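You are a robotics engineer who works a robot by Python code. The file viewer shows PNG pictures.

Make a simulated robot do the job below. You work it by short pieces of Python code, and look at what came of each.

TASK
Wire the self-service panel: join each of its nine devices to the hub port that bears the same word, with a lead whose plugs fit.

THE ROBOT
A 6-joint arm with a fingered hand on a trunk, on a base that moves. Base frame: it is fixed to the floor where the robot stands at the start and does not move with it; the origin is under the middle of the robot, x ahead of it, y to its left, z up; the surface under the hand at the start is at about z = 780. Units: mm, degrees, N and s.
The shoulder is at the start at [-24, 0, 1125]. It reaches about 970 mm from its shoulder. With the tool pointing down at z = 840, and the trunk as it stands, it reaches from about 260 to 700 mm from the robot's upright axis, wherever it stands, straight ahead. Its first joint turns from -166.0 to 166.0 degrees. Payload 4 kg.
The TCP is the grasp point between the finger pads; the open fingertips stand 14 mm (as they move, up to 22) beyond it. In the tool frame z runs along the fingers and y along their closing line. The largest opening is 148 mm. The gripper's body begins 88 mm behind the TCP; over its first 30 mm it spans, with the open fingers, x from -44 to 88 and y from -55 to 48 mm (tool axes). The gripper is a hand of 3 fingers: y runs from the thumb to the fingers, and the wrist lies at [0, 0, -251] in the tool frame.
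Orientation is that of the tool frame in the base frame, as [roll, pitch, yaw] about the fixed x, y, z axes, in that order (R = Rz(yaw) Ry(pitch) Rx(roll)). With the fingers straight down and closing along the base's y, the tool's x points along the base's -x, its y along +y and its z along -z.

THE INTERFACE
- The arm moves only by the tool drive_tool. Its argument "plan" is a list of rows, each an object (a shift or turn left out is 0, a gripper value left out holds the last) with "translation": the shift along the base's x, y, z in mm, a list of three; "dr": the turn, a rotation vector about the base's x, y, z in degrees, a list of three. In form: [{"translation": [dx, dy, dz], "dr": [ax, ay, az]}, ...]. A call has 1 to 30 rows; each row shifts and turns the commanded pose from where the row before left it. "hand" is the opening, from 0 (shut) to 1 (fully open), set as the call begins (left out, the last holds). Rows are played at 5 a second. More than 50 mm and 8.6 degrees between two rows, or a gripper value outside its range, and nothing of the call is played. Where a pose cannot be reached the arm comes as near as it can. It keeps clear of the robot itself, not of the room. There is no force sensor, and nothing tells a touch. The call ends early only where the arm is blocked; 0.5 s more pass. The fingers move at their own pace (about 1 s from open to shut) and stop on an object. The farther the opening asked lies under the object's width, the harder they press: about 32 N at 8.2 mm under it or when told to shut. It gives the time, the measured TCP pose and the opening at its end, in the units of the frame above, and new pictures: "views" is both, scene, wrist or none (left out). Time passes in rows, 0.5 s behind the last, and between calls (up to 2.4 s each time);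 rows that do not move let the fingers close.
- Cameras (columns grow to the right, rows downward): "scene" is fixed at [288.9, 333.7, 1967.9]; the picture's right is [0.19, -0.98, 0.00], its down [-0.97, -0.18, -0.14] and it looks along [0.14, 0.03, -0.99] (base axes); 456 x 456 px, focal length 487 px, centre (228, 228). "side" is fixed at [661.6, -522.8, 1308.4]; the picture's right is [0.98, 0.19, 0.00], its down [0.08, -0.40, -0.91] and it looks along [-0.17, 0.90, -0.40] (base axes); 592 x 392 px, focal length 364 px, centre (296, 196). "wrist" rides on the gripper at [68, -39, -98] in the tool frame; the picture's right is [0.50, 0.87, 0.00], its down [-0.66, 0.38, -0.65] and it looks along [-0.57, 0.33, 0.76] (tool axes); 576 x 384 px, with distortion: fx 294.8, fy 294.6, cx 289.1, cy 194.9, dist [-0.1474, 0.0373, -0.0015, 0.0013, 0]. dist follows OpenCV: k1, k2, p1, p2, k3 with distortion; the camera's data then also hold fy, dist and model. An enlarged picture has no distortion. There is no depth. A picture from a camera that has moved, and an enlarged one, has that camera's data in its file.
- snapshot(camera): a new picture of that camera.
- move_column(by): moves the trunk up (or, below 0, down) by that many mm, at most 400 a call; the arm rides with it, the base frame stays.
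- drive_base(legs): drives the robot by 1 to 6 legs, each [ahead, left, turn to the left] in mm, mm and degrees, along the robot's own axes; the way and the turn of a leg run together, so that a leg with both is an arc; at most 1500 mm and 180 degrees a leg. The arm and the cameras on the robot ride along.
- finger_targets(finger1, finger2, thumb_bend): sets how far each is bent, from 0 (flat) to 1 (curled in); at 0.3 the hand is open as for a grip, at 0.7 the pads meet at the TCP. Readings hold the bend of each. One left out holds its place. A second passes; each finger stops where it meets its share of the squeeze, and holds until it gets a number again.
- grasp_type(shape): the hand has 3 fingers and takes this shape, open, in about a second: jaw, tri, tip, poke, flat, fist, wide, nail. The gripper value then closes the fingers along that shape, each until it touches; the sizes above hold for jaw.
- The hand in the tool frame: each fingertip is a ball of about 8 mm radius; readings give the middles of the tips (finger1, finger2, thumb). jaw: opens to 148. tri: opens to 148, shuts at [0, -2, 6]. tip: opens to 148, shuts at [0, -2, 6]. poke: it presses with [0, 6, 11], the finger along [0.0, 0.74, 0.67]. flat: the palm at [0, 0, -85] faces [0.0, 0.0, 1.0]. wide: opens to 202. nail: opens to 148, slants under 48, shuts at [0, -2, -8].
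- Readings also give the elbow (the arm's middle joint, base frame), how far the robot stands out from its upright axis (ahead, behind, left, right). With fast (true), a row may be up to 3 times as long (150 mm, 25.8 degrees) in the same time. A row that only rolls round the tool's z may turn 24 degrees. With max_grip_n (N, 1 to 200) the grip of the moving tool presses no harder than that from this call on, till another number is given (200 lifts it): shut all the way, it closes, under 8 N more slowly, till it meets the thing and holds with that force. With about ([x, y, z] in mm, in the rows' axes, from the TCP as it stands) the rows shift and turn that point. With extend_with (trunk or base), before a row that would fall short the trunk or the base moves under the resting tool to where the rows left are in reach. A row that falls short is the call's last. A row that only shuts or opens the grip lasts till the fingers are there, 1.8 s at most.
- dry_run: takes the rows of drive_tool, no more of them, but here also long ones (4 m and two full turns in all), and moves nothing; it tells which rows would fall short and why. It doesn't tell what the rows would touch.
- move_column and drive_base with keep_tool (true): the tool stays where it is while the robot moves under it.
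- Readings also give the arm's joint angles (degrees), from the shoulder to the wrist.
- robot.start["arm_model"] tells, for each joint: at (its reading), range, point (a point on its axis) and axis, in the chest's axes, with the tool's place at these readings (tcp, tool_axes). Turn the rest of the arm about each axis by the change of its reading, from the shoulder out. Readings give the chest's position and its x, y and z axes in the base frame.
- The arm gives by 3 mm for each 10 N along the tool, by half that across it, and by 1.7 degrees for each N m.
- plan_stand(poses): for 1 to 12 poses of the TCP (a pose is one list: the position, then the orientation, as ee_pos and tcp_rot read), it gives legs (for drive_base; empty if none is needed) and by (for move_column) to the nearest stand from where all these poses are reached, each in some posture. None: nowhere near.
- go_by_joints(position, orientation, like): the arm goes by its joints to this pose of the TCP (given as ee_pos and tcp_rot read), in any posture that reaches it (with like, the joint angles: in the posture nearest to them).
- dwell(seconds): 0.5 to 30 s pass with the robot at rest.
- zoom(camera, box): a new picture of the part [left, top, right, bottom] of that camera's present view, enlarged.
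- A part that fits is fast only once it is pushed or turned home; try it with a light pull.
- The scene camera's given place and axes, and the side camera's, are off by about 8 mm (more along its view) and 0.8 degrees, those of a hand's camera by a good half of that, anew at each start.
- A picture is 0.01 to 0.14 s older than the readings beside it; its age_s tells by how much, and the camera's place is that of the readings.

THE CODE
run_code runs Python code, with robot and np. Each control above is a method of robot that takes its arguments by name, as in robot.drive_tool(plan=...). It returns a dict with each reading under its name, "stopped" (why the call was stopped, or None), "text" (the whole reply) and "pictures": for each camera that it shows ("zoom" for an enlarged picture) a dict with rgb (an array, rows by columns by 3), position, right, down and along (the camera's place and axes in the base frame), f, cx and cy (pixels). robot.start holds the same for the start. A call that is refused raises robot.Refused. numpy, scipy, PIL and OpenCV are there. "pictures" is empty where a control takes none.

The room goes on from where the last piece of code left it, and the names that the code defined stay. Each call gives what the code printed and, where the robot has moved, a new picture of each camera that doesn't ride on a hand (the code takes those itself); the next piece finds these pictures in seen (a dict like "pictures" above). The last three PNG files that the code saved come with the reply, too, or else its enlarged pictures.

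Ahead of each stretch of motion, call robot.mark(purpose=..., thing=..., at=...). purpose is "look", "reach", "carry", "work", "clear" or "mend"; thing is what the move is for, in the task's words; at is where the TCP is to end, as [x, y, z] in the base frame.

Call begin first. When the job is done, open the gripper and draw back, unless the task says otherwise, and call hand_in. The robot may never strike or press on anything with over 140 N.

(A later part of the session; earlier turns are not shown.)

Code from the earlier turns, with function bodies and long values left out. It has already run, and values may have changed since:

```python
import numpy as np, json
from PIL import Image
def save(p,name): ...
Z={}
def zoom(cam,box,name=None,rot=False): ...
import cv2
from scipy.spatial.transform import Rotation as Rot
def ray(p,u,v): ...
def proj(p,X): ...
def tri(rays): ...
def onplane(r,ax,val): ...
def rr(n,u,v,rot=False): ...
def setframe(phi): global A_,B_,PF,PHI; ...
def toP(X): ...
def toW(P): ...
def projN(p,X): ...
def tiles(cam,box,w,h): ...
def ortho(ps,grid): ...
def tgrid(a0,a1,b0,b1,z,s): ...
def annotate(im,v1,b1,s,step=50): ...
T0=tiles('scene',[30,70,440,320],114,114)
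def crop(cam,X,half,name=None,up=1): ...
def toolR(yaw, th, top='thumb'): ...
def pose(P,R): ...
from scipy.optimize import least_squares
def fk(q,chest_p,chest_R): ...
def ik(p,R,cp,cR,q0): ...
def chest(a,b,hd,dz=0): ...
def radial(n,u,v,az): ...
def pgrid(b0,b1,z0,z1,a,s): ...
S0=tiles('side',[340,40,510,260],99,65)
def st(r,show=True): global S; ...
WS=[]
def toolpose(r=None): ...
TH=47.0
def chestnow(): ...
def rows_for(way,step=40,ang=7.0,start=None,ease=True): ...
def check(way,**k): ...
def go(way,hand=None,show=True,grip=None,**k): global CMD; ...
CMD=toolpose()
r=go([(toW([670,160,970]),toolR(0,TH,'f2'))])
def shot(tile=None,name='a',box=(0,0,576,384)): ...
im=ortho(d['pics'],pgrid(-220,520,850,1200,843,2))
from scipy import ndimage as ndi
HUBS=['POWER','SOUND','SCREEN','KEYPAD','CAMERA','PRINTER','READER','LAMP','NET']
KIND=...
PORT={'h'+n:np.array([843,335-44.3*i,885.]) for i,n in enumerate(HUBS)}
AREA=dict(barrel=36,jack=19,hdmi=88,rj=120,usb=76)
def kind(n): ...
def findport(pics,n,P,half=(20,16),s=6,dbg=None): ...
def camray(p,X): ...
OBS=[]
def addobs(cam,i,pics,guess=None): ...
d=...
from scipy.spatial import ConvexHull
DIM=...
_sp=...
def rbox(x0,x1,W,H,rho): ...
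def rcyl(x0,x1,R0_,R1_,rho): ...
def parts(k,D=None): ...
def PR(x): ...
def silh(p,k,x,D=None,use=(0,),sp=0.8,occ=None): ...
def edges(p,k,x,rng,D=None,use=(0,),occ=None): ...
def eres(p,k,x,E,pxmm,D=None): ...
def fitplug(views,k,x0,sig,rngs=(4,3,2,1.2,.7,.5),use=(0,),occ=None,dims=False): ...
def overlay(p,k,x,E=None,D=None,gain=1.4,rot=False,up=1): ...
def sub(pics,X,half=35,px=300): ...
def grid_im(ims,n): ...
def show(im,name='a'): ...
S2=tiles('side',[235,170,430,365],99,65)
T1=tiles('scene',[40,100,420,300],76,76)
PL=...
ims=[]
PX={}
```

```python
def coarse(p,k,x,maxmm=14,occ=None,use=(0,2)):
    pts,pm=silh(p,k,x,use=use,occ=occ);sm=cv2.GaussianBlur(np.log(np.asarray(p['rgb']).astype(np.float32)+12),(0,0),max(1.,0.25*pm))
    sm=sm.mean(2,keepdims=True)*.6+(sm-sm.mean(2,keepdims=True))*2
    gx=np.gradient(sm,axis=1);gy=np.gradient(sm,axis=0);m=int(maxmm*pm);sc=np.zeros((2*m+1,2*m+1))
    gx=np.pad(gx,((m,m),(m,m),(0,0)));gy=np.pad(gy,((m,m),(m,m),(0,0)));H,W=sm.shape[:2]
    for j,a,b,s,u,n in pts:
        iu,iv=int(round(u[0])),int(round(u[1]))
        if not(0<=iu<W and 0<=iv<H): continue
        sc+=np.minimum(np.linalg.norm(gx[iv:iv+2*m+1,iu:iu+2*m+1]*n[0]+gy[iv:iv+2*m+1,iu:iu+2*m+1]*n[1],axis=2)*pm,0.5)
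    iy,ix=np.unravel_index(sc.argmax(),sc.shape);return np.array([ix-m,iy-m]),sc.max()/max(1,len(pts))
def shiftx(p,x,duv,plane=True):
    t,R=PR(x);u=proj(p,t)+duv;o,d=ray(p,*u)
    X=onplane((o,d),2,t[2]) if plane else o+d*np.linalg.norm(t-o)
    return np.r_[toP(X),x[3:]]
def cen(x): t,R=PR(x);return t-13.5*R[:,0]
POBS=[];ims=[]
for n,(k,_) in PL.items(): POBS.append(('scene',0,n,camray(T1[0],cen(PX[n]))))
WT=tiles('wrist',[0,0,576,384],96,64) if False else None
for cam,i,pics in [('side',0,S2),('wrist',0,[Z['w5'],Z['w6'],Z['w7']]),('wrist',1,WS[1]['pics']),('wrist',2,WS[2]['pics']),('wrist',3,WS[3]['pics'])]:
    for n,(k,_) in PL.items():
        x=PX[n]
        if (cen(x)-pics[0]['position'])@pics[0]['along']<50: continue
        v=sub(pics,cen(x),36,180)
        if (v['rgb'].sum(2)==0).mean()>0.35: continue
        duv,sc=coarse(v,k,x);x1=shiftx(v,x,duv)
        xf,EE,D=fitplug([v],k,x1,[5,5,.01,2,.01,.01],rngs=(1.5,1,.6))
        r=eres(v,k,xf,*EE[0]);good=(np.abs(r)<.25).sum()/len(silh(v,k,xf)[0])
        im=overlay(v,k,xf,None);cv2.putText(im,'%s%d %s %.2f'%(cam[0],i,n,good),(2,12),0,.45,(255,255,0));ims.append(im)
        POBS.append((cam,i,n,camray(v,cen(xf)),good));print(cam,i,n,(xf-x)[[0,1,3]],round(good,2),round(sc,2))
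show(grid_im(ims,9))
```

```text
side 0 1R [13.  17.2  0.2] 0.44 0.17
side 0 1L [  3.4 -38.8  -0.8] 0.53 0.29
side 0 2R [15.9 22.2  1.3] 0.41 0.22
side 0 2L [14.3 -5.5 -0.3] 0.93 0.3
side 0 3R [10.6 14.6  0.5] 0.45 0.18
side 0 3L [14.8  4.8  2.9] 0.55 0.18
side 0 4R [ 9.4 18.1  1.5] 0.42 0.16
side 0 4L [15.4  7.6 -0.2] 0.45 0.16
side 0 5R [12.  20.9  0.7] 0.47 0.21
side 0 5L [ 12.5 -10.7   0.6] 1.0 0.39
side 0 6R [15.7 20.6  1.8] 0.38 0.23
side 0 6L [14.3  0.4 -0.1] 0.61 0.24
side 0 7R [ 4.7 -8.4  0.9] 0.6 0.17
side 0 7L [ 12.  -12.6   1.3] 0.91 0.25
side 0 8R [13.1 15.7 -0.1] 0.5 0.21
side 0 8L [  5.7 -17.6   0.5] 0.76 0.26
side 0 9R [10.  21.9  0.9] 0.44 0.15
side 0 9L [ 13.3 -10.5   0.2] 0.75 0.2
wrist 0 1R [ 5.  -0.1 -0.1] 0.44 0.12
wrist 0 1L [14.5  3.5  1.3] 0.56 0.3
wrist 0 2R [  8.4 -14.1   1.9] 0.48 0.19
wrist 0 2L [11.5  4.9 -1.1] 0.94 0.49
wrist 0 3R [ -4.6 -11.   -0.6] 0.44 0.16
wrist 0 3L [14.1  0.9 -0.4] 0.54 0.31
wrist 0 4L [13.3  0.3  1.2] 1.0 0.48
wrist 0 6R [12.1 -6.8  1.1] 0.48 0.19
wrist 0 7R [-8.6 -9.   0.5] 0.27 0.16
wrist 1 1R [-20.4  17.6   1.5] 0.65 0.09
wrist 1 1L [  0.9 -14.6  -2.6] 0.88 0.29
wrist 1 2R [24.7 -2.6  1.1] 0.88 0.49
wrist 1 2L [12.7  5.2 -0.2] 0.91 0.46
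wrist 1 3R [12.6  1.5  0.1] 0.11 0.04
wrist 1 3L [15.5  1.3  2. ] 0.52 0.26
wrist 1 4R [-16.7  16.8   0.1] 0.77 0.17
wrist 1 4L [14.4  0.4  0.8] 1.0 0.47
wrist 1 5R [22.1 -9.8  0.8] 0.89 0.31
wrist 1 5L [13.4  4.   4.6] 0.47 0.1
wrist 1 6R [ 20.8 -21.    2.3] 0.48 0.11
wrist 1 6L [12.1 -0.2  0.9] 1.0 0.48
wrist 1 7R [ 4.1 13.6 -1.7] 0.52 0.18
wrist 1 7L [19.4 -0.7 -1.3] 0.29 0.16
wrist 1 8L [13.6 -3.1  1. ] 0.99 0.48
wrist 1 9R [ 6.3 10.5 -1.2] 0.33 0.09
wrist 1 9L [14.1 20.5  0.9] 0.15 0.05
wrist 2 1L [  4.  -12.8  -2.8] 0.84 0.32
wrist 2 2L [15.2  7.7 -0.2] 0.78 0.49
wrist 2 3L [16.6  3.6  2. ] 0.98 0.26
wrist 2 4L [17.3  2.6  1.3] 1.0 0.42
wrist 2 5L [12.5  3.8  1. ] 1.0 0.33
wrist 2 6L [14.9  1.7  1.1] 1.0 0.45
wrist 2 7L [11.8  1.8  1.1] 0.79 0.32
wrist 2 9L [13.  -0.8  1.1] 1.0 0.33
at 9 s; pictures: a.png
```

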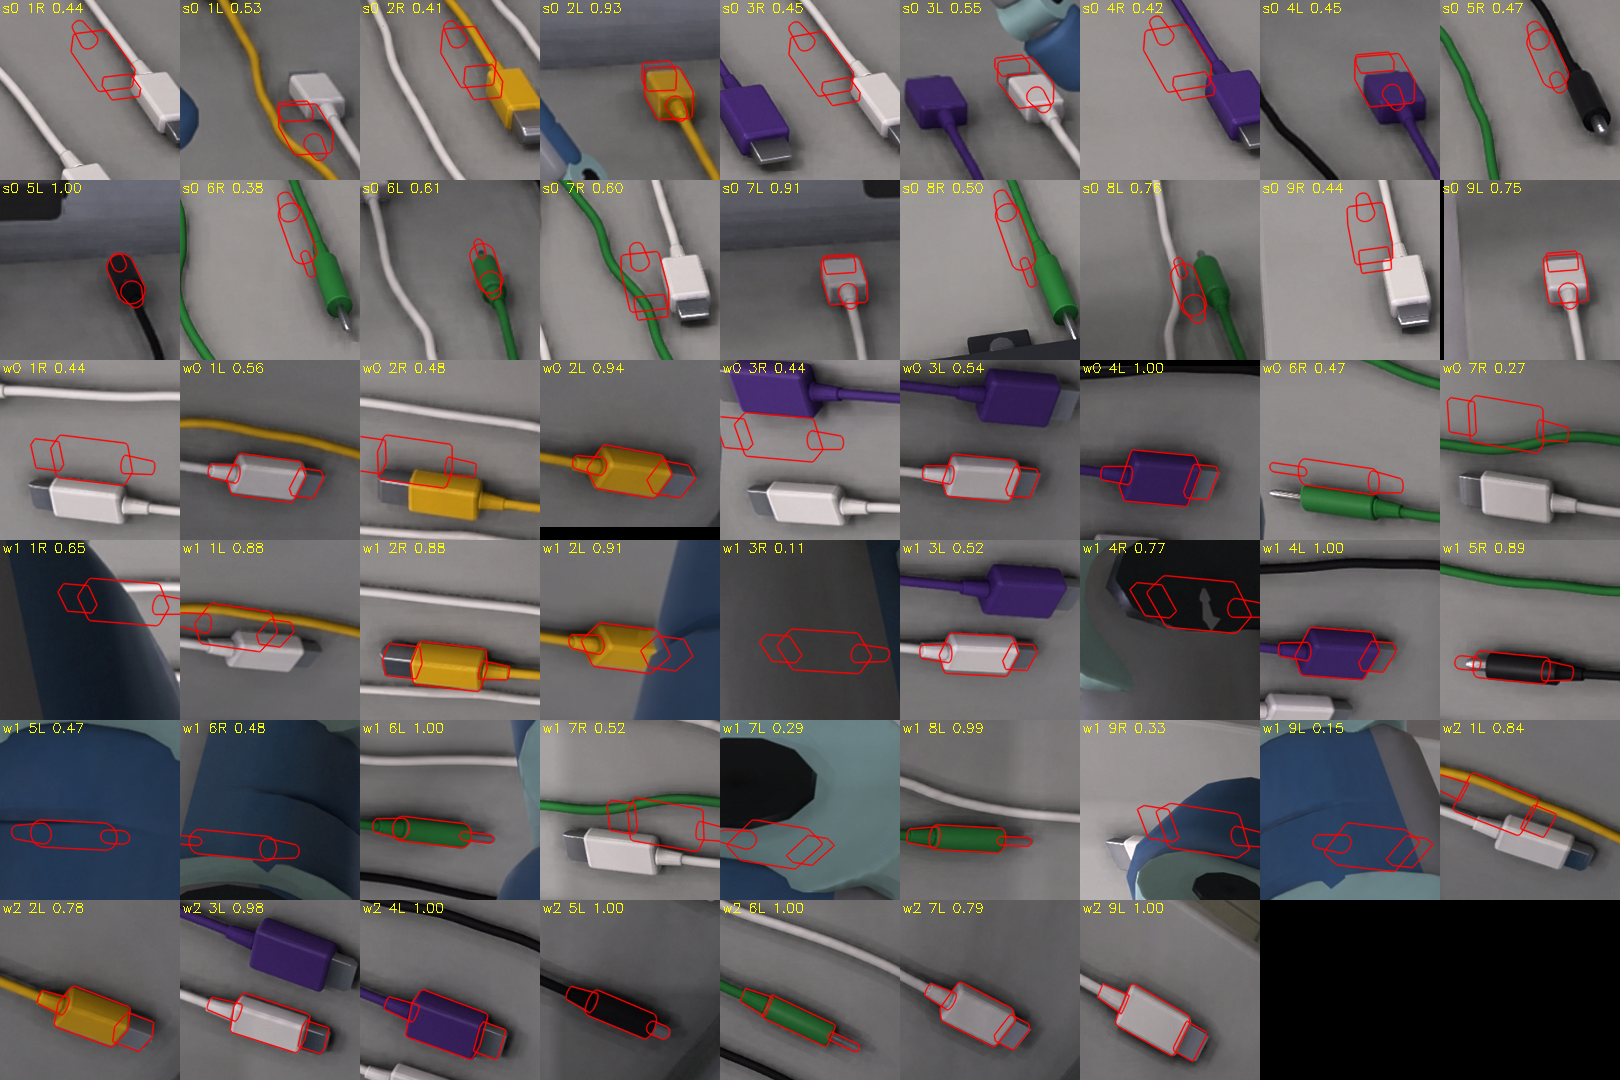

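```python
def camM(p):
    M=np.array([p['right'],p['down'],p['along']],float);U,_,V=np.linalg.svd(M);return U@V
def corr(pos,M,c): # c: shift (camera axes, mm), turn (deg)
    return pos+M.T@c[:3],Rot.from_rotvec(np.radians(c[3:])).as_matrix().T@M
def basecam(cam,i): 
    p=WS[i]['pics'][0] if cam=='wrist' and WS[i]['pics'] else (WS[i]['full'] if cam=='wrist' else robot.start['pictures'][cam])
    return np.array(p['position'],float),camM(p)
CAL=dict(wrist=np.zeros(6),side=np.zeros(6),scene=np.zeros(6));SHOT={};ODO=np.zeros(4)
DEV=['POWER','PRINTER','READER','KEYPAD','NET','SOUND','CAMERA','SCREEN','LAMP']
ZT=780.
def BA(obs,pobs,verbose=True):
    global ZT,ODO,PANEL
    shots=sorted({o[1] for o in obs+pobs if o[0]=='wrist'});pn=sorted({o[2] for o in pobs})
    BC={(o[0],o[1]):basecam(o[0],o[1]) for o in obs+pobs}
    def unpack(y):
        cal=dict(wrist=y[:6],side=y[6:12],scene=y[12:18]);a0,dphi,b0,sp,zh,z1,z2,zt=y[18:26];odo=y[26:30]
        P={'h'+n:np.array([0,b0-sp*i,zh]) for i,n in enumerate(HUBS)}
        P.update({n:np.array([0,y[30+i],z1 if i<5 else z2]) for i,n in enumerate(DEV)})
        for n in P: P[n][0]=a0-np.radians(dphi)*(P[n][1]-160)
        o=39;sh={s:y[o+6*i:o+6*i+6] for i,s in enumerate(shots)};o+=6*len(shots)
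        Q={n:np.array([y[o+2*i],y[o+2*i+1],zt+DIM[PL[n][0]]['H']/2]) for i,n in enumerate(pn)}
        return cal,P,odo,sh,Q
    def res(y):
        cal,P,odo,sh,Q=unpack(y);C={}
        for (c,i),(pos,M) in BC.items():
            pos,M=corr(pos,M,cal[c])
            if c=='wrist':
                pos,M=corr(pos,M,sh[i])
                if i<2:
                    Rz=Rot.from_euler('z',odo[3],degrees=True).as_matrix();pos=Rz@pos+odo[:3];M=M@Rz.T
            C[c,i]=(pos,M)
        r=[]
        for lst,T in((obs,P),(pobs,Q)):
            for o in lst:
                pos,M=C[o[0],o[1]];v=M@(toW(T[o[2]])-pos);r.append((v[:2]/v[2]-o[3])*v[2])
        return np.array(r),cal,odo,sh
    w=np.r_[[.12 if o[0]=='wrist' else .2 for o in obs],[.3]*len(pobs)][:,None]
    def f(y):
        r,cal,odo,sh=res(y);r=(r/w).ravel();r=np.sign(r)*2*np.sqrt(np.log1p((r/2)**2))
        return np.r_[r,cal['wrist']/[3,3,4,.4,.4,.4],cal['side']/[6,6,10,.6,.6,.6],cal['scene']/[6,6,12,.6,.6,.6],odo/[2,2,.3,.15],np.concatenate([v/[.3,.3,.3,.06,.06,.06] for v in sh.values()])]
    y0=np.r_[CAL['wrist'],CAL['side'],CAL['scene'],PORT['hCAMERA'][0],0,PORT['hPOWER'][1],44.3,PORT['hNET'][2],PORT['NET'][2],PORT['LAMP'][2],ZT,ODO,[PORT[n][1] for n in DEV],np.zeros(6*len(shots)),np.concatenate([toP(cen(PX[n]))[:2] for n in pn])]
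    def f0(y):
        r,cal,odo,sh=res(y);return np.r_[(r/w).ravel(),f(y)[r.size:]]
    s=least_squares(f0,y0,max_nfev=15);s=least_squares(f,s.x,max_nfev=30);y=s.x
    cal,P,odo,sh,Q=unpack(y);CAL.update(cal);SHOT.update(sh);ODO=odo;ZT=y[25];PORT.update(P);PANEL=y[18:26]
    for n in pn:
        x=PX[n].copy();x[:3]+=Q[n]-toP(cen(x));PX[n]=x
    sd=np.sqrt(np.diag(np.linalg.pinv(s.jac.T@s.jac)));r=res(y)[0]
    if verbose:
        with np.printoptions(precision=2):
            print('cal',cal,'\nsd wrist',sd[:6],'\npanel',y[18:26],sd[18:26],'odo',odo,'\nshots',sh,'rms',np.sqrt((r**2).mean()))
            for o,e in zip(obs+pobs,r):
                if np.linalg.norm(e)>.6: print(o[:3],e)
def fix(p,cam,i=None):
    q={k:v for k,v in p.items() if k!='sm'};pos,M=corr(np.array(p['position'],float),camM(p),CAL[cam])
    if cam=='wrist' and i is not None:
        if i in SHOT: pos,M=corr(pos,M,SHOT[i])
        if i<2:
            Rz=Rot.from_euler('z',ODO[3],degrees=True).as_matrix();pos=Rz@pos+ODO[:3];M=M@Rz.T
    q.update(position=pos,right=M[0],down=M[1],along=M[2]);return q
OBS=[o for o in OBS if o[0]!='scene']
okp={('side',0):['2L','5L','7L'],('wrist',0):['2L','4L'],('wrist',1):['2R','4L','6L','8L'],('wrist',2):['3L','4L','5L','6L','9L']}
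PO=[o for o in POBS if (o[0]=='scene' and any(o[2] in v for v in okp.values())) or o[2] in okp.get((o[0],o[1]),[])]
BA(OBS,PO)
```

```text
cal {'wrist': array([ 0.14, -2.74, -3.46, -0.13, -0.34,  0.46]), 'side': array([-7.06, -0.13, -5.24,  0.14,  0.2 ,  0.11]), 'scene': array([  0.13,  -2.08, -16.92,   0.65,   0.17,  -0.57])} 
sd wrist [2.18 1.38 0.89 0.06 0.08 0.06] 
panel [ 838.25   -0.17  328.01   44.08  889.97  995.16 1120.33  780.14] [0.93 0.09 2.35 0.07 1.46 1.42 1.39 1.52] odo [ 0.21 -0.18 -0.02 -0.  ] 
shots {0: array([-0.01,  0.11, -0.09, -0.03, -0.  ,  0.03]), 1: array([ 0.01, -0.12,  0.1 ,  0.03,  0.02, -0.02]), 2: array([-0.14, -0.04, -0.01,  0.01, -0.05, -0.01]), 3: array([ 0.14,  0.02, -0.03, -0.01,  0.03,  0.  ])} rms 0.0885449975733091
at 9 s; pictures: none, as the robot has not moved
```

```python
def fixall(pics,cam,i=None): return [fix(p,cam,i) for p in pics]
def camray(p,X):
    v=camM(p)@(X-p['position']);return v[:2]/v[2]
# scene-based positions with the corrected scene camera
T1f=fixall(T1,'scene')
for o in POBS:
    if o[0]=='scene':
        n=o[2];p=T1f[0];d=camM(p).T@np.r_[o[3],1];X=onplane((p['position'],d),2,ZT+DIM[PL[n][0]]['H']/2)
        x=PX[n].copy();x[3]=x[3]+0.6;x[:3]+=toP(X)-toP(cen(x));PX[n]=x
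PO=[];ims=[];VW={}
for cam,i,pics in [('scene',0,T1),('side',0,S2),('wrist',0,[Z['w5'],Z['w6'],Z['w7']]),('wrist',1,WS[1]['pics']),('wrist',2,WS[2]['pics']),('wrist',3,WS[3]['pics'])]:
    pics=fixall(pics,cam,i)
    for n,(k,_) in PL.items():
        x=PX[n]
        if (cen(x)-pics[0]['position'])@pics[0]['along']<50: continue
        v=sub(pics,cen(x),26,180)
        if (v['rgb'].sum(2)==0).mean()>0.35: continue
        c=v['rgb'].astype(int)
        if ((c[...,2]-c[...,0]>15)&(c[...,1]-c[...,0]>5)).mean()>0.08: continue
        xf,EE,D=fitplug([v],k,x,[3,3,.01,1,.01,.01],rngs=(2,1.2,.8,.5))
        r=eres(v,k,xf,*EE[0]);good=(np.abs(r)<.25).sum()/len(silh(v,k,xf)[0])
        if cam=='scene': PX[n]=xf
        im=overlay(v,k,xf,None);cv2.putText(im,'%s%d %s %.2f'%(cam[:2],i,n,good),(2,12),0,.45,(255,255,0))
        if cam!='scene': ims.append(im)
        if good>.8 or cam=='scene': PO.append((cam,i,n,camray(v,cen(xf))));VW.setdefault(n,[]).append(v)
show(grid_im(ims,9))
T2=tiles('scene',[60,40,380,125],76,76)
for n,P in PORT.items():
    pics=fixall(T2,'scene');b=findport(pics,n,P)
    if b: OBS.append(('scene',0,n,camray(pics[0],b[1])));print(n,toP(b[1])-P)
BA(OBS,PO)
for n in ['1R','3R','4R','4L','2R','6R','6L','5R','7R','9R','9L']:
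    k=PL[n][0];x,EE,D=fitplug(VW[n],k,PX[n],[3,3,3,2,.01,.01],rngs=(1,.6,.5),dims=k not in('jack','barrel'));print(n,len(VW[n]),x,{a:round(b,2) for a,b in D.items()})
```

```text
hPOWER [-0.   0.2 -0.5]
hSOUND [-0.   0.2 -0.2]
hSCREEN [ 0.   0.3 -0.1]
hKEYPAD [ 0.   0.2 -0.1]
hCAMERA [-0.   0.4 -0.1]
hPRINTER [-0.   0.4 -0.1]
hREADER [-0.   0.4 -0. ]
hLAMP [-0.   0.4 -0. ]
hNET [-0.   0.5  0. ]
POWER [0.  0.  0.4]
PRINTER [0.  0.4 0.7]
READER [0.  0.7 0.8]
KEYPAD [-0.   0.8  1. ]
NET [0.  1.  1.1]
SOUND [-0.   0.1  1.4]
CAMERA [0.  0.4 1.6]
SCREEN [0.  0.9 1.8]
LAMP [-0.   1.6  2. ]
cal {'wrist': array([ 0.24, -2.55, -3.17, -0.16, -0.35,  0.45]), 'side': array([-7.05, -0.44, -4.75,  0.13,  0.22,  0.1 ]), 'scene': array([  3.56,   2.57, -16.64,   0.89,   0.  ,  -0.54])} 
sd wrist [2.09 1.34 0.85 0.05 0.08 0.06] 
panel [ 838.51   -0.19  328.06   44.07  890.18  995.34 1120.48  779.88] [0.89 0.09 2.25 0.06 1.41 1.38 1.35 1.47] odo [ 0.04 -0.23 -0.03 -0.01] 
shots {0: array([-0.05,  0.13, -0.1 , -0.03,  0.01,  0.04]), 1: array([ 0.05, -0.15,  0.12,  0.02,  0.02, -0.01]), 2: array([-0.16, -0.03, -0.02,  0.  , -0.06, -0.02]), 3: array([ 0.17,  0.02, -0.03,  0.01,  0.03,  0.01])} rms 0.11064092867592629
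('wrist', 0, '7R') [-0.68 -0.05]
1R 3 [ 792.  -135.3  785.   -90.7   -0.     0. ] {'L': np.float64(27.4), 'W': np.float64(15.71), 'H': np.float64(8.27), 'tl': 8.5, 'tw': 12.0, 'th': 4.5}
3R 1 [ 743.2 -182.3  784.9  -86.2   -0.     0. ] {'L': np.float64(27.26), 'W': np.float64(15.32), 'H': np.float64(9.95), 'tl': 8.5, 'tw': 12.0, 'th': 4.5}
4R 3 [ 687.6 -182.4  785.4  -87.6    0.    -0. ] {'L': np.float64(27.3), 'W': np.float64(19.56), 'H': np.float64(10.5), 'tl': 8.5, 'tw': 14.0, 'th': 4.5}
4L 5 [664.4 397.1 785.6  92.4  -0.    0. ] {'L': np.float64(27.35), 'W': np.float64(19.4), 'H': np.float64(10.55), 'tl': 8.5, 'tw': 14.0, 'th': 4.5}
2R 4 [764.7  -2.2 786.1 -92.4   0.    0. ] {'L': np.float64(26.65), 'W': np.float64(14.33), 'H': np.float64(11.91), 'tl': 11.5, 'tw': 11.7, 'th': 8.0}
6R 3 [ 581.1 -118.3  785.   -90.    -0.    -0. ] {'L': 28.0, 'W': 10.0, 'H': 10.0, 'tl': 12.5, 'tw': 3.5, 'th': 3.5}
6L 4 [581.5 463.2 785.3  89.9  -0.    0. ] {'L': 28.0, 'W': 10.0, 'H': 10.0, 'tl': 12.5, 'tw': 3.5, 'th': 3.5}
5R 3 [627.8  10.  785.9 -88.9   0.    0. ] {'L': 28.0, 'W': 11.0, 'H': 11.0, 'tl': 8.5, 'tw': 5.5, 'th': 5.5}
7R 3 [542.8  -2.8 783.8 -89.9  -0.    0. ] {'L': np.float64(27.42), 'W': np.float64(14.96), 'H': np.float64(10.31), 'tl': 8.5, 'tw': 12.0, 'th': 4.5}
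9R 3 [ 484.8 -105.2  784.8  -88.5    0.     0. ] {'L': np.float64(26.66), 'W': np.float64(15.53), 'H': np.float64(9.26), 'tl': 8.5, 'tw': 12.0, 'th': 4.5}
9L 3 [469.7 475.1 784.1  91.5  -0.   -0. ] {'L': np.float64(27.5), 'W': np.float64(15.56), 'H': np.float64(9.47), 'tl': 8.5, 'tw': 12.0, 'th': 4.5}
at 9 s; pictures: a.png
```

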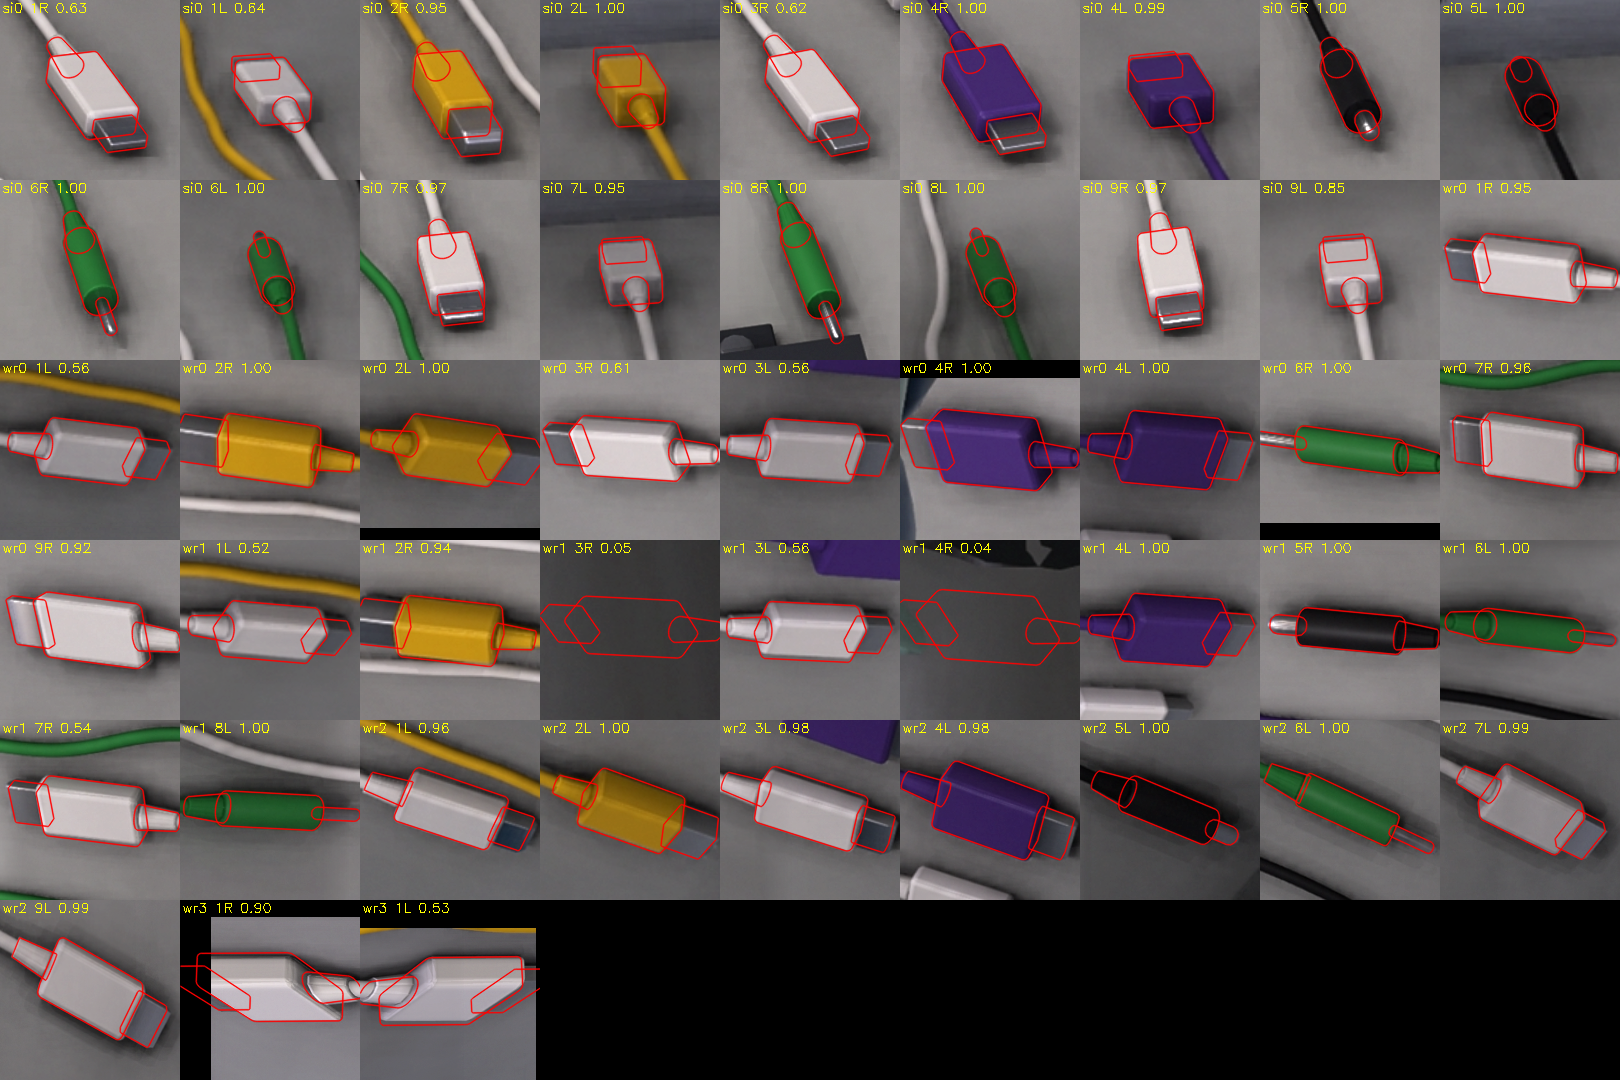

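```python
DIM['usb'].update(L=27.3,W=15.6,H=8.5);DIM['hdmi'].update(L=27.3,W=19.4,H=10.5);DIM['rj'].update(L=26.7,W=14.3,H=12.)
EC=np.array([np.cos(np.radians(-30)),np.sin(np.radians(-30)),0])
def rgrip(k): return (DIM[k]['W']/2+8)/0.866
def tcp_for(pinchW,R,r): return pinchW-R@(EC*r/2+np.array([0,0,6.]))
def hand_for(k,gap): return ((DIM[k]['W']/2+gap+8)/0.866-8)/74
def pinch_pt(x,back=21.5,z=None):
    t,R=PR(x);p=t-back*R[:,0];p[2]=ZT+8 if z is None else z;return p
x=PX['1R'];print(x)
Rg=toolR(x[3]+10,TH,'f2');pg=tcp_for(pinch_pt(x),Rg,rgrip('usb'))
way=[(toW([735,-10,900]),toolR(-48,TH,'f2')),(pg+[0,0,32],Rg)]
print(check(way),toP(pg))
robot.mark(purpose='reach',thing='white USB lead, right plug',at=[float(v) for v in pg])
r=go(way,hand=hand_for('usb',5));print(r['fingertips'],r['opening'])
d=shot((96,64),box=(150,50,430,330))
z=crop('side',pg+[0,0,60],60,'b')
z=crop('scene',pg+toW([0,60,60]),50,'c')
```

```text
[ 792.4 -135.   784.9  -90.1   -0.     0. ]
[[   4.8  -13.2  117.1    5.6   15.5  -65.2    0.   674.1  146.4  966.   490.9  158.2 1137.2]
 [   5.2  -11.2  116.2  -12.1   14.8  -43.8    0.   681.9  122.   958.1  501.4  155.1 1129.3]
 [   5.5   -8.7  114.8  -29.    15.9  -22.9    0.   690.3   97.8  949.3  514.8  151.7 1120.5]
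 [   5.9   -5.7  112.8  -41.8   18.4   -6.1    0.   699.2   73.9  939.7  531.2  147.9 1110.9]
 [   6.2   -2.3  110.2  -49.9   21.8    6.1    0.   708.5   50.3  929.4  550.3  143.4 1100.6]
 [   6.7    1.5  106.9  -54.5   25.8   14.8    0.   718.3   27.   918.6  572.1  138.  1089.8]
 [   7.2    5.6  102.9  -56.6   30.1   21.     0.   728.5    4.   907.2  596.2  131.3 1078.4]
 [   7.8   10.2   98.1  -56.9   34.7   25.4    0.   739.1  -18.7  895.3  622.6  123.1 1066.5]
 [   8.4   15.1   92.3  -56.3   39.5   28.7    0.   750.4  -41.1  882.3  651.1  113.3 1053.5]
 [   9.2   20.6   85.5  -54.8   44.5   31.     0.   762.2  -63.3  868.2  681.7  101.7 1039.3]
 [  10.    26.7   77.4  -52.9   50.    32.5    0.   774.6  -85.1  853.   713.9   88.1 1024.2]
 [  10.9   33.5   67.4  -50.5   56.2   33.1    0.   787.5 -106.7  837.2  747.4   72.4 1008.3]
 [  11.3   36.6   62.7  -49.5   58.9   33.1    0.   792.8 -115.3  830.6  761.1   65.5 1001.8]] [ 792.8 -115.3  798.6]
t 11.5 P [ 794.8 -114.8  829.8] rot [152.3, 39.2, 80.7] q [11.2, 37.1, 0.0, 61.7, -48.8, 59.4, 32.4] bend [0.62, 0.62, 0.61] stopped None
  err [2.07, 0.44, -0.85] [0.28, 0.28, -0.05]
[[19.5, 11.8, 6.0], [-19.5, 11.9, 6.0], [0.2, -24.3, 6.8]] 32.5
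at 11 s; pictures: scene, side, a.png, b.png, c.png
```

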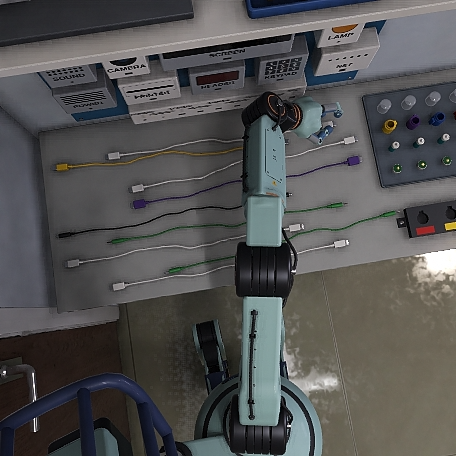

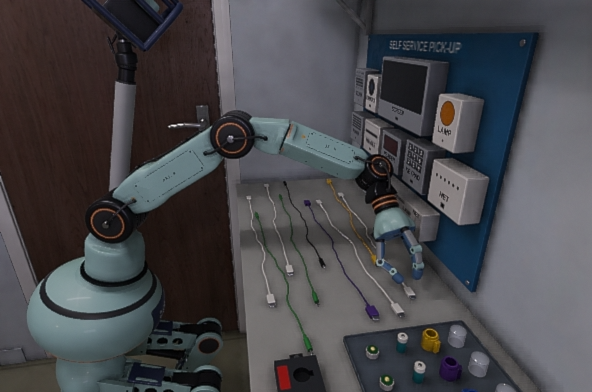

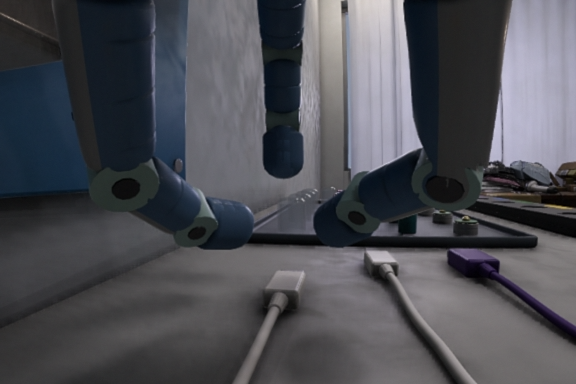

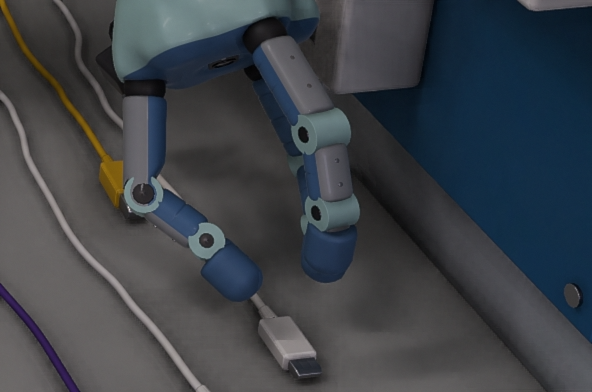

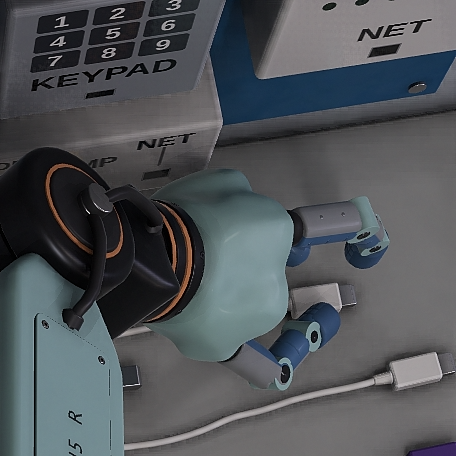

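```python
i=len(WS)-1;WS[i]['pics']=tiles('wrist',[0,0,576,384],96,64)
pics=fixall(WS[i]['pics'],'wrist');ims=[]
for n in ['1R','3R','4R']:
    k=PL[n][0];x=PX[n];v=sub(pics,cen(x),22,400)
    xf,EE,D=fitplug([v],k,x,[4,1.,4,2,.01,.01],rngs=(3,2,1.2,.8,.5,.3));print(n,x,xf-x)
    ims.append(overlay(v,k,xf,EE[0][0],gain=2,rot=True));PO.append(('wrist',i,n,camray(v,cen(xf))))
    xf,EE,D=fitplug([v]+VW[n],k,xf,[4,4.,4,2,.01,.01],rngs=(3,2,1.2,.8,.5,.3),dims=True);print(xf-x,D)
show(grid_im(ims,3))
BA(OBS,PO)
Zb=fix(Z['b'],'side');Z['bf']=Zb
p0,R0=toolpose()
for nm,u,v in [('base',256,38),('pip',325,131),('dip',333,211),('tip',327,257)]: print(nm,radial('bf',u,v,150))
for nm,u,v in [('pip',143,193),('dip',206,241),('tip',236,275)]: print(nm,radial('bf',u,v,-90))
im=np.asarray(Zb['rgb']).copy()
for t in S['fingertips']:
    X=p0+R0@np.array(t);u=proj(Zb,X);cv2.circle(im,tuple(int(a) for a in u),int(8*Zb['f']/((X-Zb['position'])@Zb['along'])),(255,0,0),1)
show(im,'b')
v=sub(fixall(WS[i]['pics'],'wrist',i),p0,55,900);im=np.clip(v['rgb']*2.,0,255).astype(np.uint8)
for t in S['fingertips']:
    X=p0+R0@np.array(t);u=proj(v,X);cv2.circle(im,tuple(int(a) for a in u),int(8*v['f']/((X-v['position'])@v['along'])),(255,0,0),1)
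show(im[::-1,::-1][200:800],'c')
```

```text
1R [ 792.4 -135.   784.9  -90.1   -0.     0. ] [ 2.9  1.1  0.4 -1.3  0.   0. ]
[ 0.8 -0.5 -0.9 -0.7  0.   0. ] {'L': np.float64(27.459631789404533), 'W': np.float64(13.436905463437501), 'H': np.float64(10.027545838226157), 'tl': 8.5, 'tw': 12.0, 'th': 4.5}
3R [ 743.6 -182.1  784.9  -86.    -0.     0. ] [ 3.1  1.   0.5 -0.2  0.  -0. ]
[ 2.  -2.5 -1.1 -0.2  0.  -0. ] {'L': np.float64(27.583011464266786), 'W': np.float64(16.611419127939968), 'H': np.float64(8.375634536382668), 'tl': 8.5, 'tw': 12.0, 'th': 4.5}
4R [ 688.  -182.   785.4  -87.7    0.    -0. ] [ 3.   1.5  0.9  0.7  0.  -0. ]
[ 2.1 -1.   0.2  0.3  0.  -0. ] {'L': np.float64(28.12084757960914), 'W': np.float64(19.5074310814608), 'H': np.float64(11.086312622979628), 'tl': 8.5, 'tw': 14.0, 'th': 4.5}
cal {'wrist': array([-1.57, -3.68, -2.21, -0.17, -0.33,  0.44]), 'side': array([-5.4 ,  1.03, -4.76,  0.13,  0.19,  0.08]), 'scene': array([  4.89,   1.74, -14.61,   0.9 ,   0.  ,  -0.58])} 
sd wrist [0.53 0.87 0.46 0.05 0.07 0.06] 
panel [ 839.16   -0.15  326.55   44.03  889.24  994.31 1119.34  779.27] [0.45 0.08 0.83 0.06 0.86 0.83 0.81 0.9 ] odo [0.91 0.24 0.06 0.  ] 
shots {0: array([-0.04,  0.12, -0.1 , -0.03,  0.  ,  0.03]), 1: array([ 0.03, -0.06,  0.07,  0.01,  0.01, -0.02]), 2: array([-0.26,  0.02, -0.04, -0.01, -0.08, -0.02]), 3: array([ 0.35,  0.07, -0.03,  0.  ,  0.06,  0.02]), 4: array([-0.1 , -0.18,  0.09,  0.02,  0.  ,  0.01])} rms 0.096827973620525
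base [ 29.6 -90.1]
pip [ 53.4 -39.2]
dip [38.2 -7.5]
tip [22.   9.1]
pip [ 55.3 -41.9]
dip [ 35.4 -13.4]
tip [27.9  4.5]
at 11 s; pictures: a.png, b.png, c.png
```

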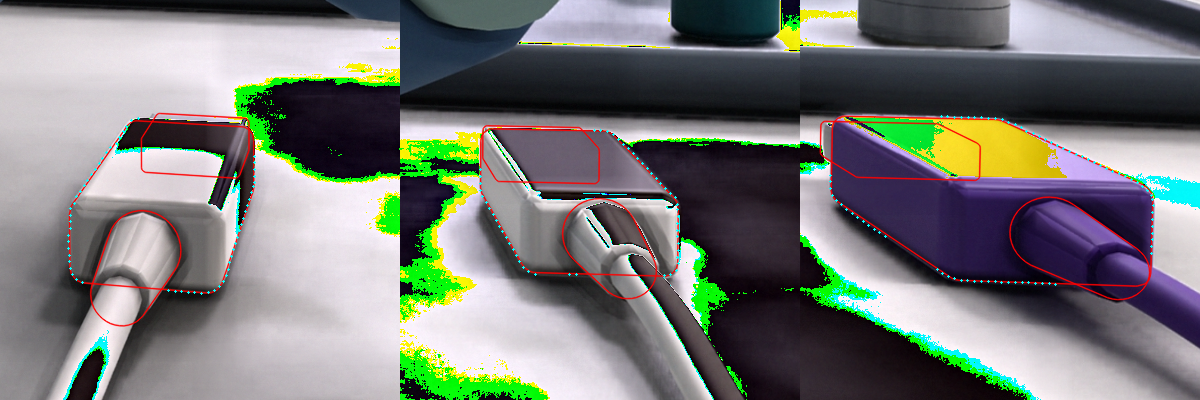

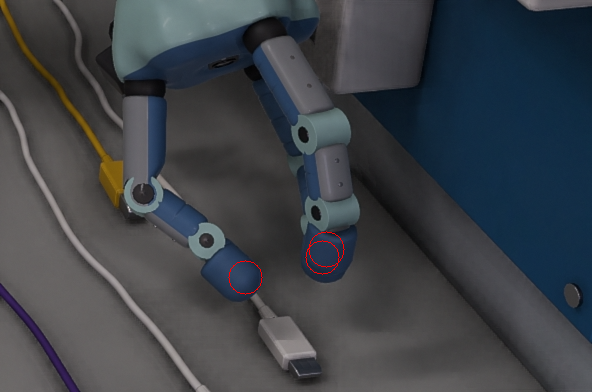

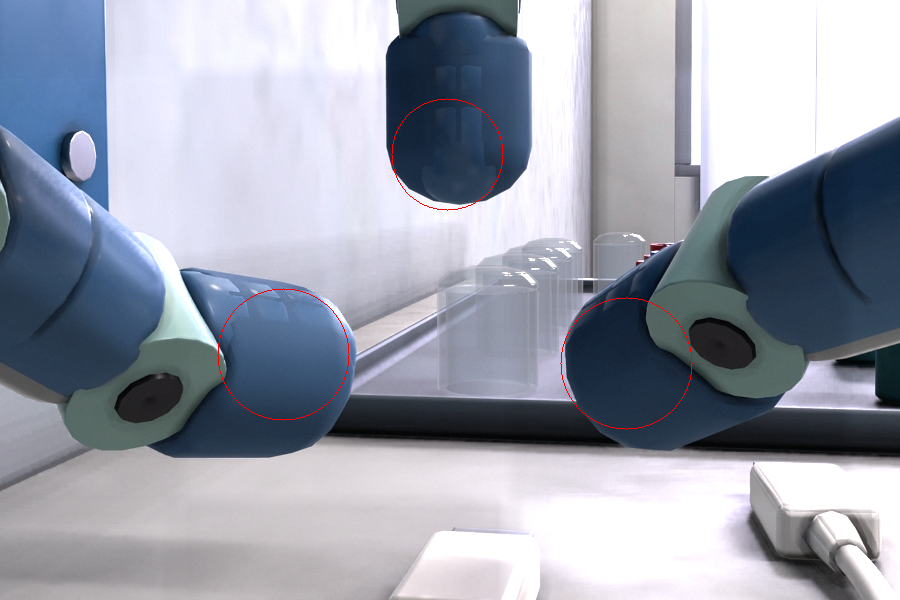

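```python
def overlay(p,k,x,E=None,D=None,gain=1.4,rot=False,up=1):
    im=np.clip(np.asarray(p['rgb'],float)*gain,0,255).astype(np.uint8).copy();t,R=PR(x)
    if up!=1: im=cv2.resize(im,None,fx=up,fy=up,interpolation=cv2.INTER_CUBIC)
    for q in parts(k,D):
        u=(projN(p,q@R.T+t)+.5)*up-.5;cv2.polylines(im,[np.round(u[ConvexHull(u).vertices]*8).astype(np.int32)],True,(255,0,0),1,cv2.LINE_AA,3)
    for e in E or []: cv2.circle(im,tuple(int(round((v+.5)*up-.5)) for v in e[4]),1,(0,255,255),-1)
    return np.ascontiguousarray(im[::-1,::-1]) if rot else im
def goabs(way,**k):
    """like go, but cancels the standing offset between command and reading"""
    global CMD
    CMD0=CMD;CMD=toolpose();r=go(way,**k);return r
def tipsW():
    p,R=toolpose();return np.array(S['fingertips'])@R.T+p
def wz(X,half=50):
    p=robot.snapshot(camera='wrist')['pictures']['wrist'];c=proj(fix(p,'wrist'),X);hw=half;hh=half*2/3
    x0=np.clip(c[0]-hw,0,576-2*hw);y0=np.clip(c[1]-hh,0,384-2*hh)
    return fix(zoom('wrist',[x0,y0,x0+2*hw,y0+2*hh]),'wrist')
def fz(cam,X,half=50):
    p=fix(robot.start['pictures'][cam],cam);W,H={'scene':(456,456),'side':(592,392)}[cam];c=proj(p,X);hw=half;hh=half*H/W
    x0=np.clip(c[0]-hw,0,W-2*hw);y0=np.clip(c[1]-hh,0,H-2*hh)
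    return fix(zoom(cam,[x0,y0,x0+2*hw,y0+2*hh]),cam)
def drawtips(im,v,rot=False):
    im=np.ascontiguousarray(im[::-1,::-1]) if rot else im
    for X in tipsW():
        u=proj(v,X);cv2.circle(im,tuple(int(round(a)) for a in u),int(8*v['f']/((X-v['position'])@v['along'])),(0,255,0),1)
    return np.ascontiguousarray(im[::-1,::-1]) if rot else im
x=PX['1R'];print(x)
Rg=toolR(x[3]+10,TH,'f2');pg=tcp_for(pinch_pt(x),Rg,rgrip('usb'))
r=goabs([(pg+[0,0,5],Rg)],step=12);print(r['fingertips'],toP(tipsW()))
v=wz(cen(x),72);s=fz('side',cen(x),25)
show(grid_im([drawtips(overlay(v,'usb',x,rot=True,gain=1.8),v,True),drawtips(overlay(s,'usb',x),s)],2))
```

```text
[ 793.8 -136.4  783.5  -90.1   -0.     0. ]
t 12.5 P [ 793.3 -116.8  804. ] rot [151.5, 39.5, 80.1] q [11.2, 38.4, 0.0, 64.0, -51.5, 56.8, 36.4] bend [0.62, 0.62, 0.61] stopped None
  err [-0.8, -0.15, 0.97] [-0.29, -0.1, -0.15]
[[19.5, 11.8, 6.0], [-19.5, 11.9, 6.0], [0.2, -24.3, 6.8]] [[ 812.5 -110.4  791.9]
 [ 797.3 -136.3  816.7]
 [ 772.1 -117.1  790.3]]
at 13 s; pictures: scene, side, a.png
```

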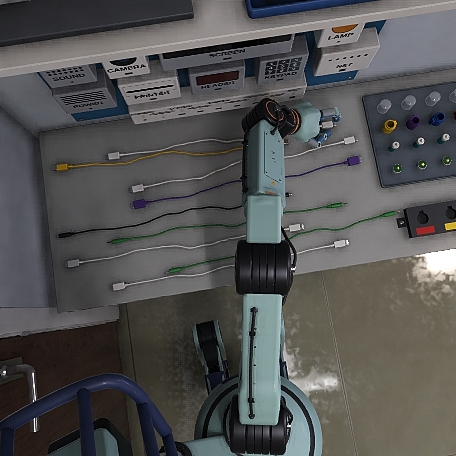

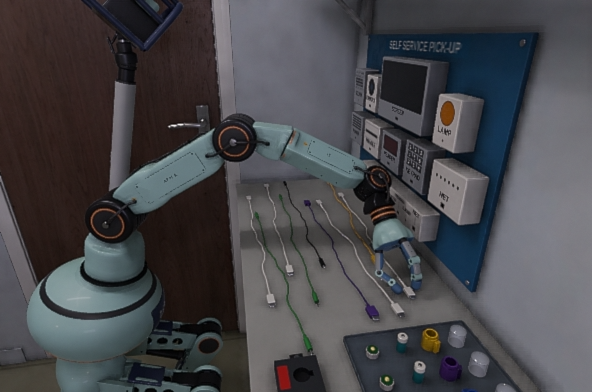

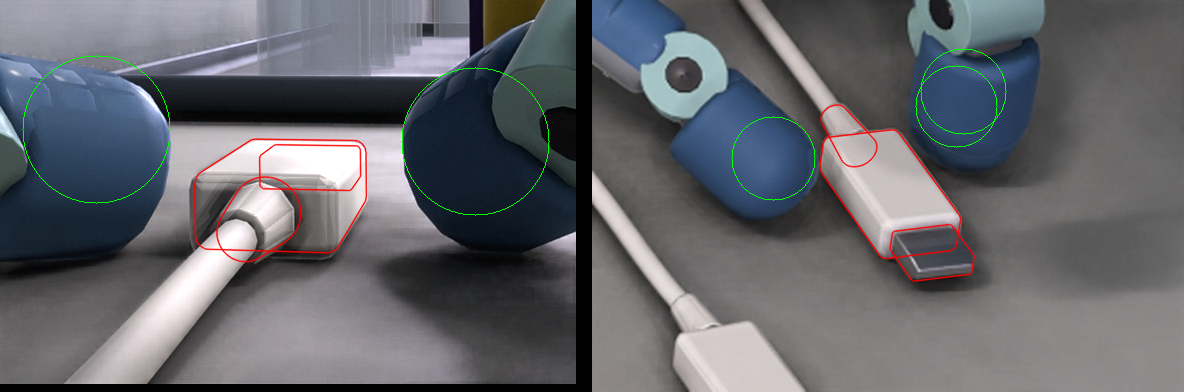

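```python
def rel(dP,drot=None,**k):
    R=CMD[1] if drot is None else Rot.from_rotvec(np.radians(toW(drot))).as_matrix()@CMD[1]
    return go([(CMD[0]+toW(dP),R)],**k)
r=rel([1.0,0,-5.5],step=4);print(r['fingertips'],toP(tipsW()))
v=wz(cen(x),72);s=fz('side',cen(x),25)
show(grid_im([drawtips(overlay(v,'usb',x,rot=True,gain=1.8),v,True),drawtips(overlay(s,'usb',x),s)],2))
```

```text
t 13.3 P [ 793.2 -117.3  801.7] rot [151.4, 39.6, 80.2] q [11.1, 38.8, 0.0, 63.9, -51.7, 56.8, 36.6] bend [0.62, 0.62, 0.61] stopped None
  err [-1.97, -0.61, 4.17] [-0.42, -0.11, 0.02]
[[19.5, 11.8, 6.0], [-19.5, 11.9, 6.0], [0.5, -21.5, 4.9]] [[ 812.3 -110.9  789.6]
 [ 797.1 -136.8  814.5]
 [ 774.4 -116.6  790.1]]
at 13 s; pictures: scene, side, a.png
```

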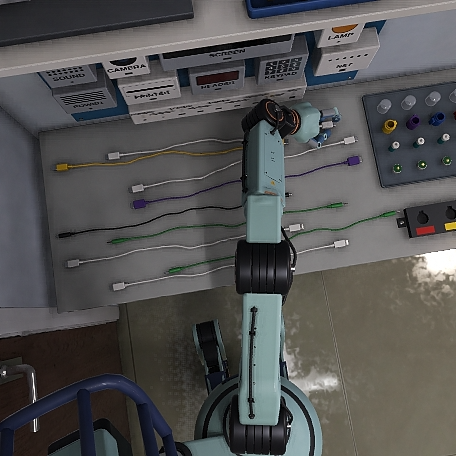

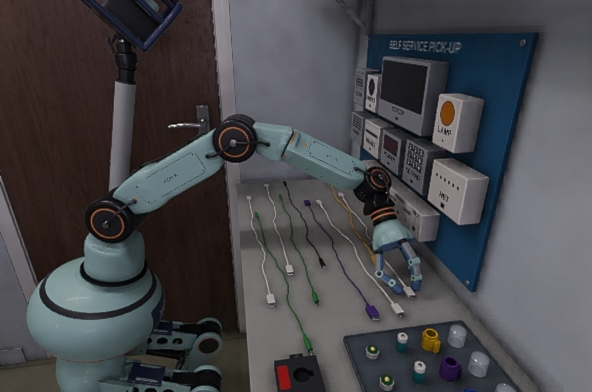

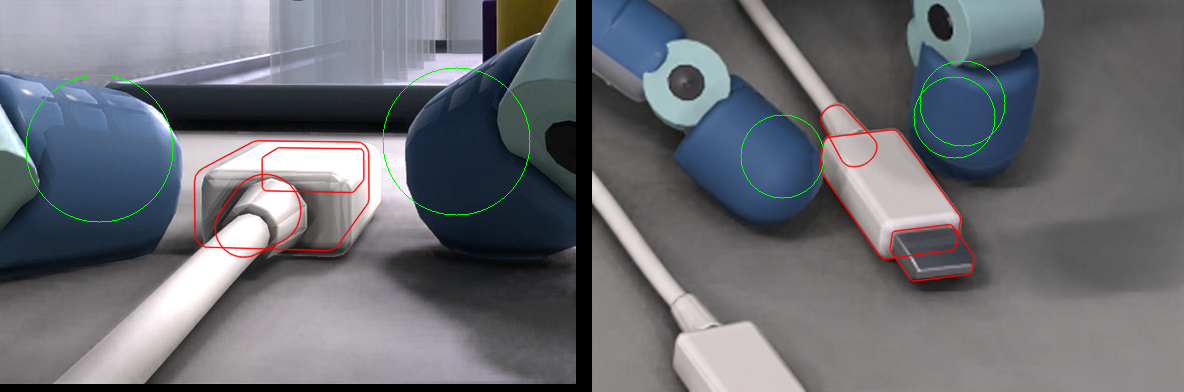

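```python
robot.mark(purpose='reach',thing='white USB lead, right plug',at=[float(v) for v in CMD[0]])
r=st(robot.drive_tool(plan=[dict(translation=[0,0,0])],hand=0,max_grip_n=25));print(r['text']);print(toP(tipsW()))
def look(k,x,side=25,wh=72):
    v=wz(cen(x),wh);s=fz('side',cen(x),side)
    show(grid_im([drawtips(overlay(v,k,x,rot=True,gain=1.8),v,True),drawtips(overlay(s,k,x),s)],2));return v,s
v,s=look('usb',x)
```

```text
t 14.0 P [ 794.5 -116.1  798.4] rot [151.4, 39.4, 80.4] q [11.1, 38.9, 0.0, 64.0, -51.7, 56.7, 36.7] bend [0.64, 0.65, 0.65] stopped None
time_s: 14.0
ee_pos: [784.1, 172.8, 798.4]
tcp_rot: [151.4, 39.4, 80.4]
opening: 19.5
shape: jaw
bend: [0.64, 0.65, 0.65]
fingertips: [[15.0, 10.2, 6.2], [-15.2, 9.3, 5.2], [-0.2, -16.2, 5.1]]
joint angles: [11.1, 38.9, 0.0, 64.0, -51.7, 56.7, 36.7]
elbow: [368.2, 275.8, 1088.2]
joints allow a turn about the tool's z of: [130.0, -210.0]
trunk travel left (down, up): [-46.0, 271.0]
robot x, y, heading: [71.8, 217.8, 20.7]
stands out: [697.0, 314.0, 356.0, 329.0]
chest position: [26.6, 205.8, 896.4]
chest axes: [[0.9086, 0.3435, -0.2374], [-0.3536, 0.9354, -0.0001], [0.2221, 0.084, 0.9714]]
[[ 810.4 -112.4  788.4]
 [ 797.7 -131.7  808. ]
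 [ 780.3 -117.   789.1]]
at 14 s; pictures: scene, side, a.png
```

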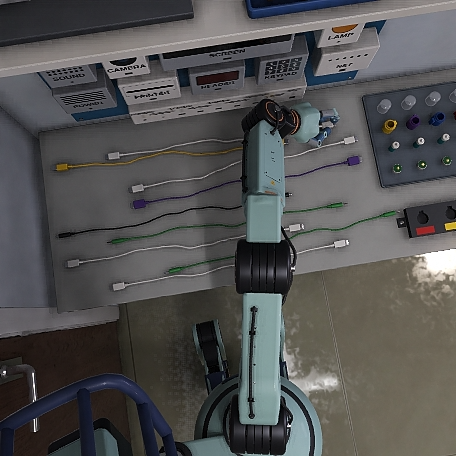

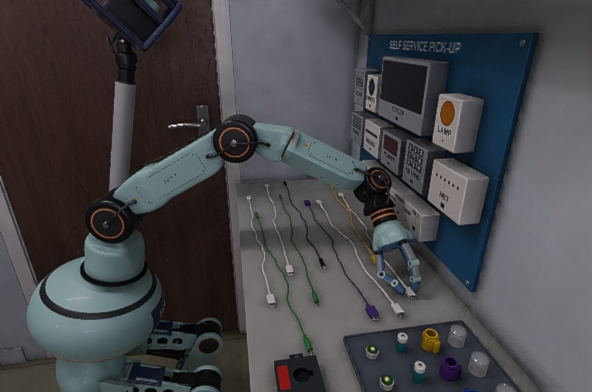

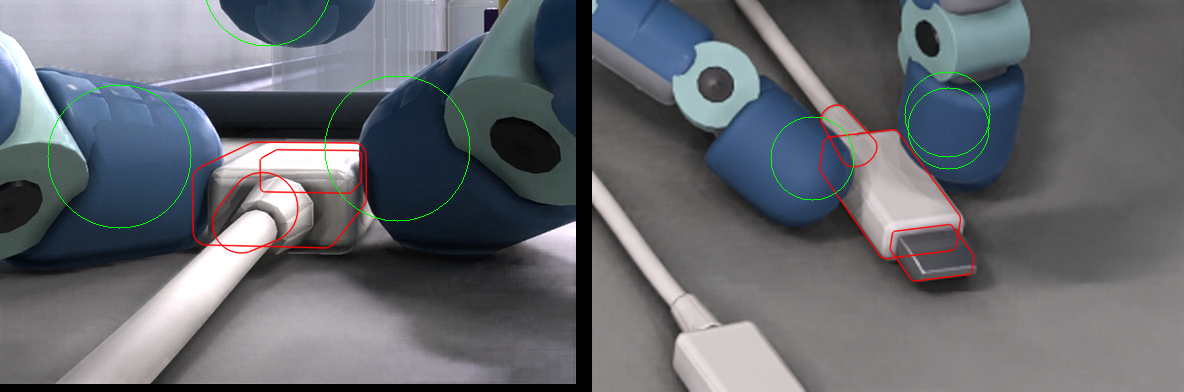

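```python
r=robot.snapshot(camera='wrist');print(r.keys());w=r['pictures']['wrist']
p,R=toolpose(robot.start);w0=robot.start['pictures']['wrist'];MOUNT_P=R.T@(w0['position']-p);MOUNT_M=camM(w0)@R
print(np.round(MOUNT_P,2),np.round(MOUNT_M,4).tolist())
for d in WS:
    p=d['p'];R=Rot.from_euler('xyz',d['rot'],degrees=True).as_matrix();q=d['pics'][0];print(np.round(R.T@(q['position']-p),2).tolist(),np.round(np.degrees(Rot.from_matrix((camM(q)@R).T@MOUNT_M).as_rotvec()),2).tolist())
def tool_from_cam(w):
    R=camM(w).T@MOUNT_M;return w['position']-R@MOUNT_P,R
p,R=tool_from_cam(w);print(toP(p),toP(S['ee_pos']),Rot.from_matrix(R).as_euler('xyz',degrees=True),S['tcp_rot'])
v,s=look('usb',x)
```

```text
dict_keys(['stopped', 'text', 'taken', 'pictures'])
[ 69.6 -40.7 -96.5] [[0.4991, 0.8665, 0.0013], [-0.6539, 0.3776, -0.6556], [-0.5686, 0.3263, 0.7551]]
[69.64, -40.68, -96.48] [0.0, 0.0, 0.0]
[68.4, -39.58, -96.06] [0.0, 0.02, 0.06]
[68.18, -38.54, -97.88] [0.1, 0.23, -0.17]
[67.16, -40.33, -97.17] [0.04, 0.16, -0.08]
[67.62, -39.38, -97.98] [-0.04, 0.25, 0.06]
[ 792.8 -117.   800.2] [ 794.5 -116.1  798.4] [151.5  39.4  80.4] [151.4, 39.4, 80.4]
at 14 s; pictures: a.png
```

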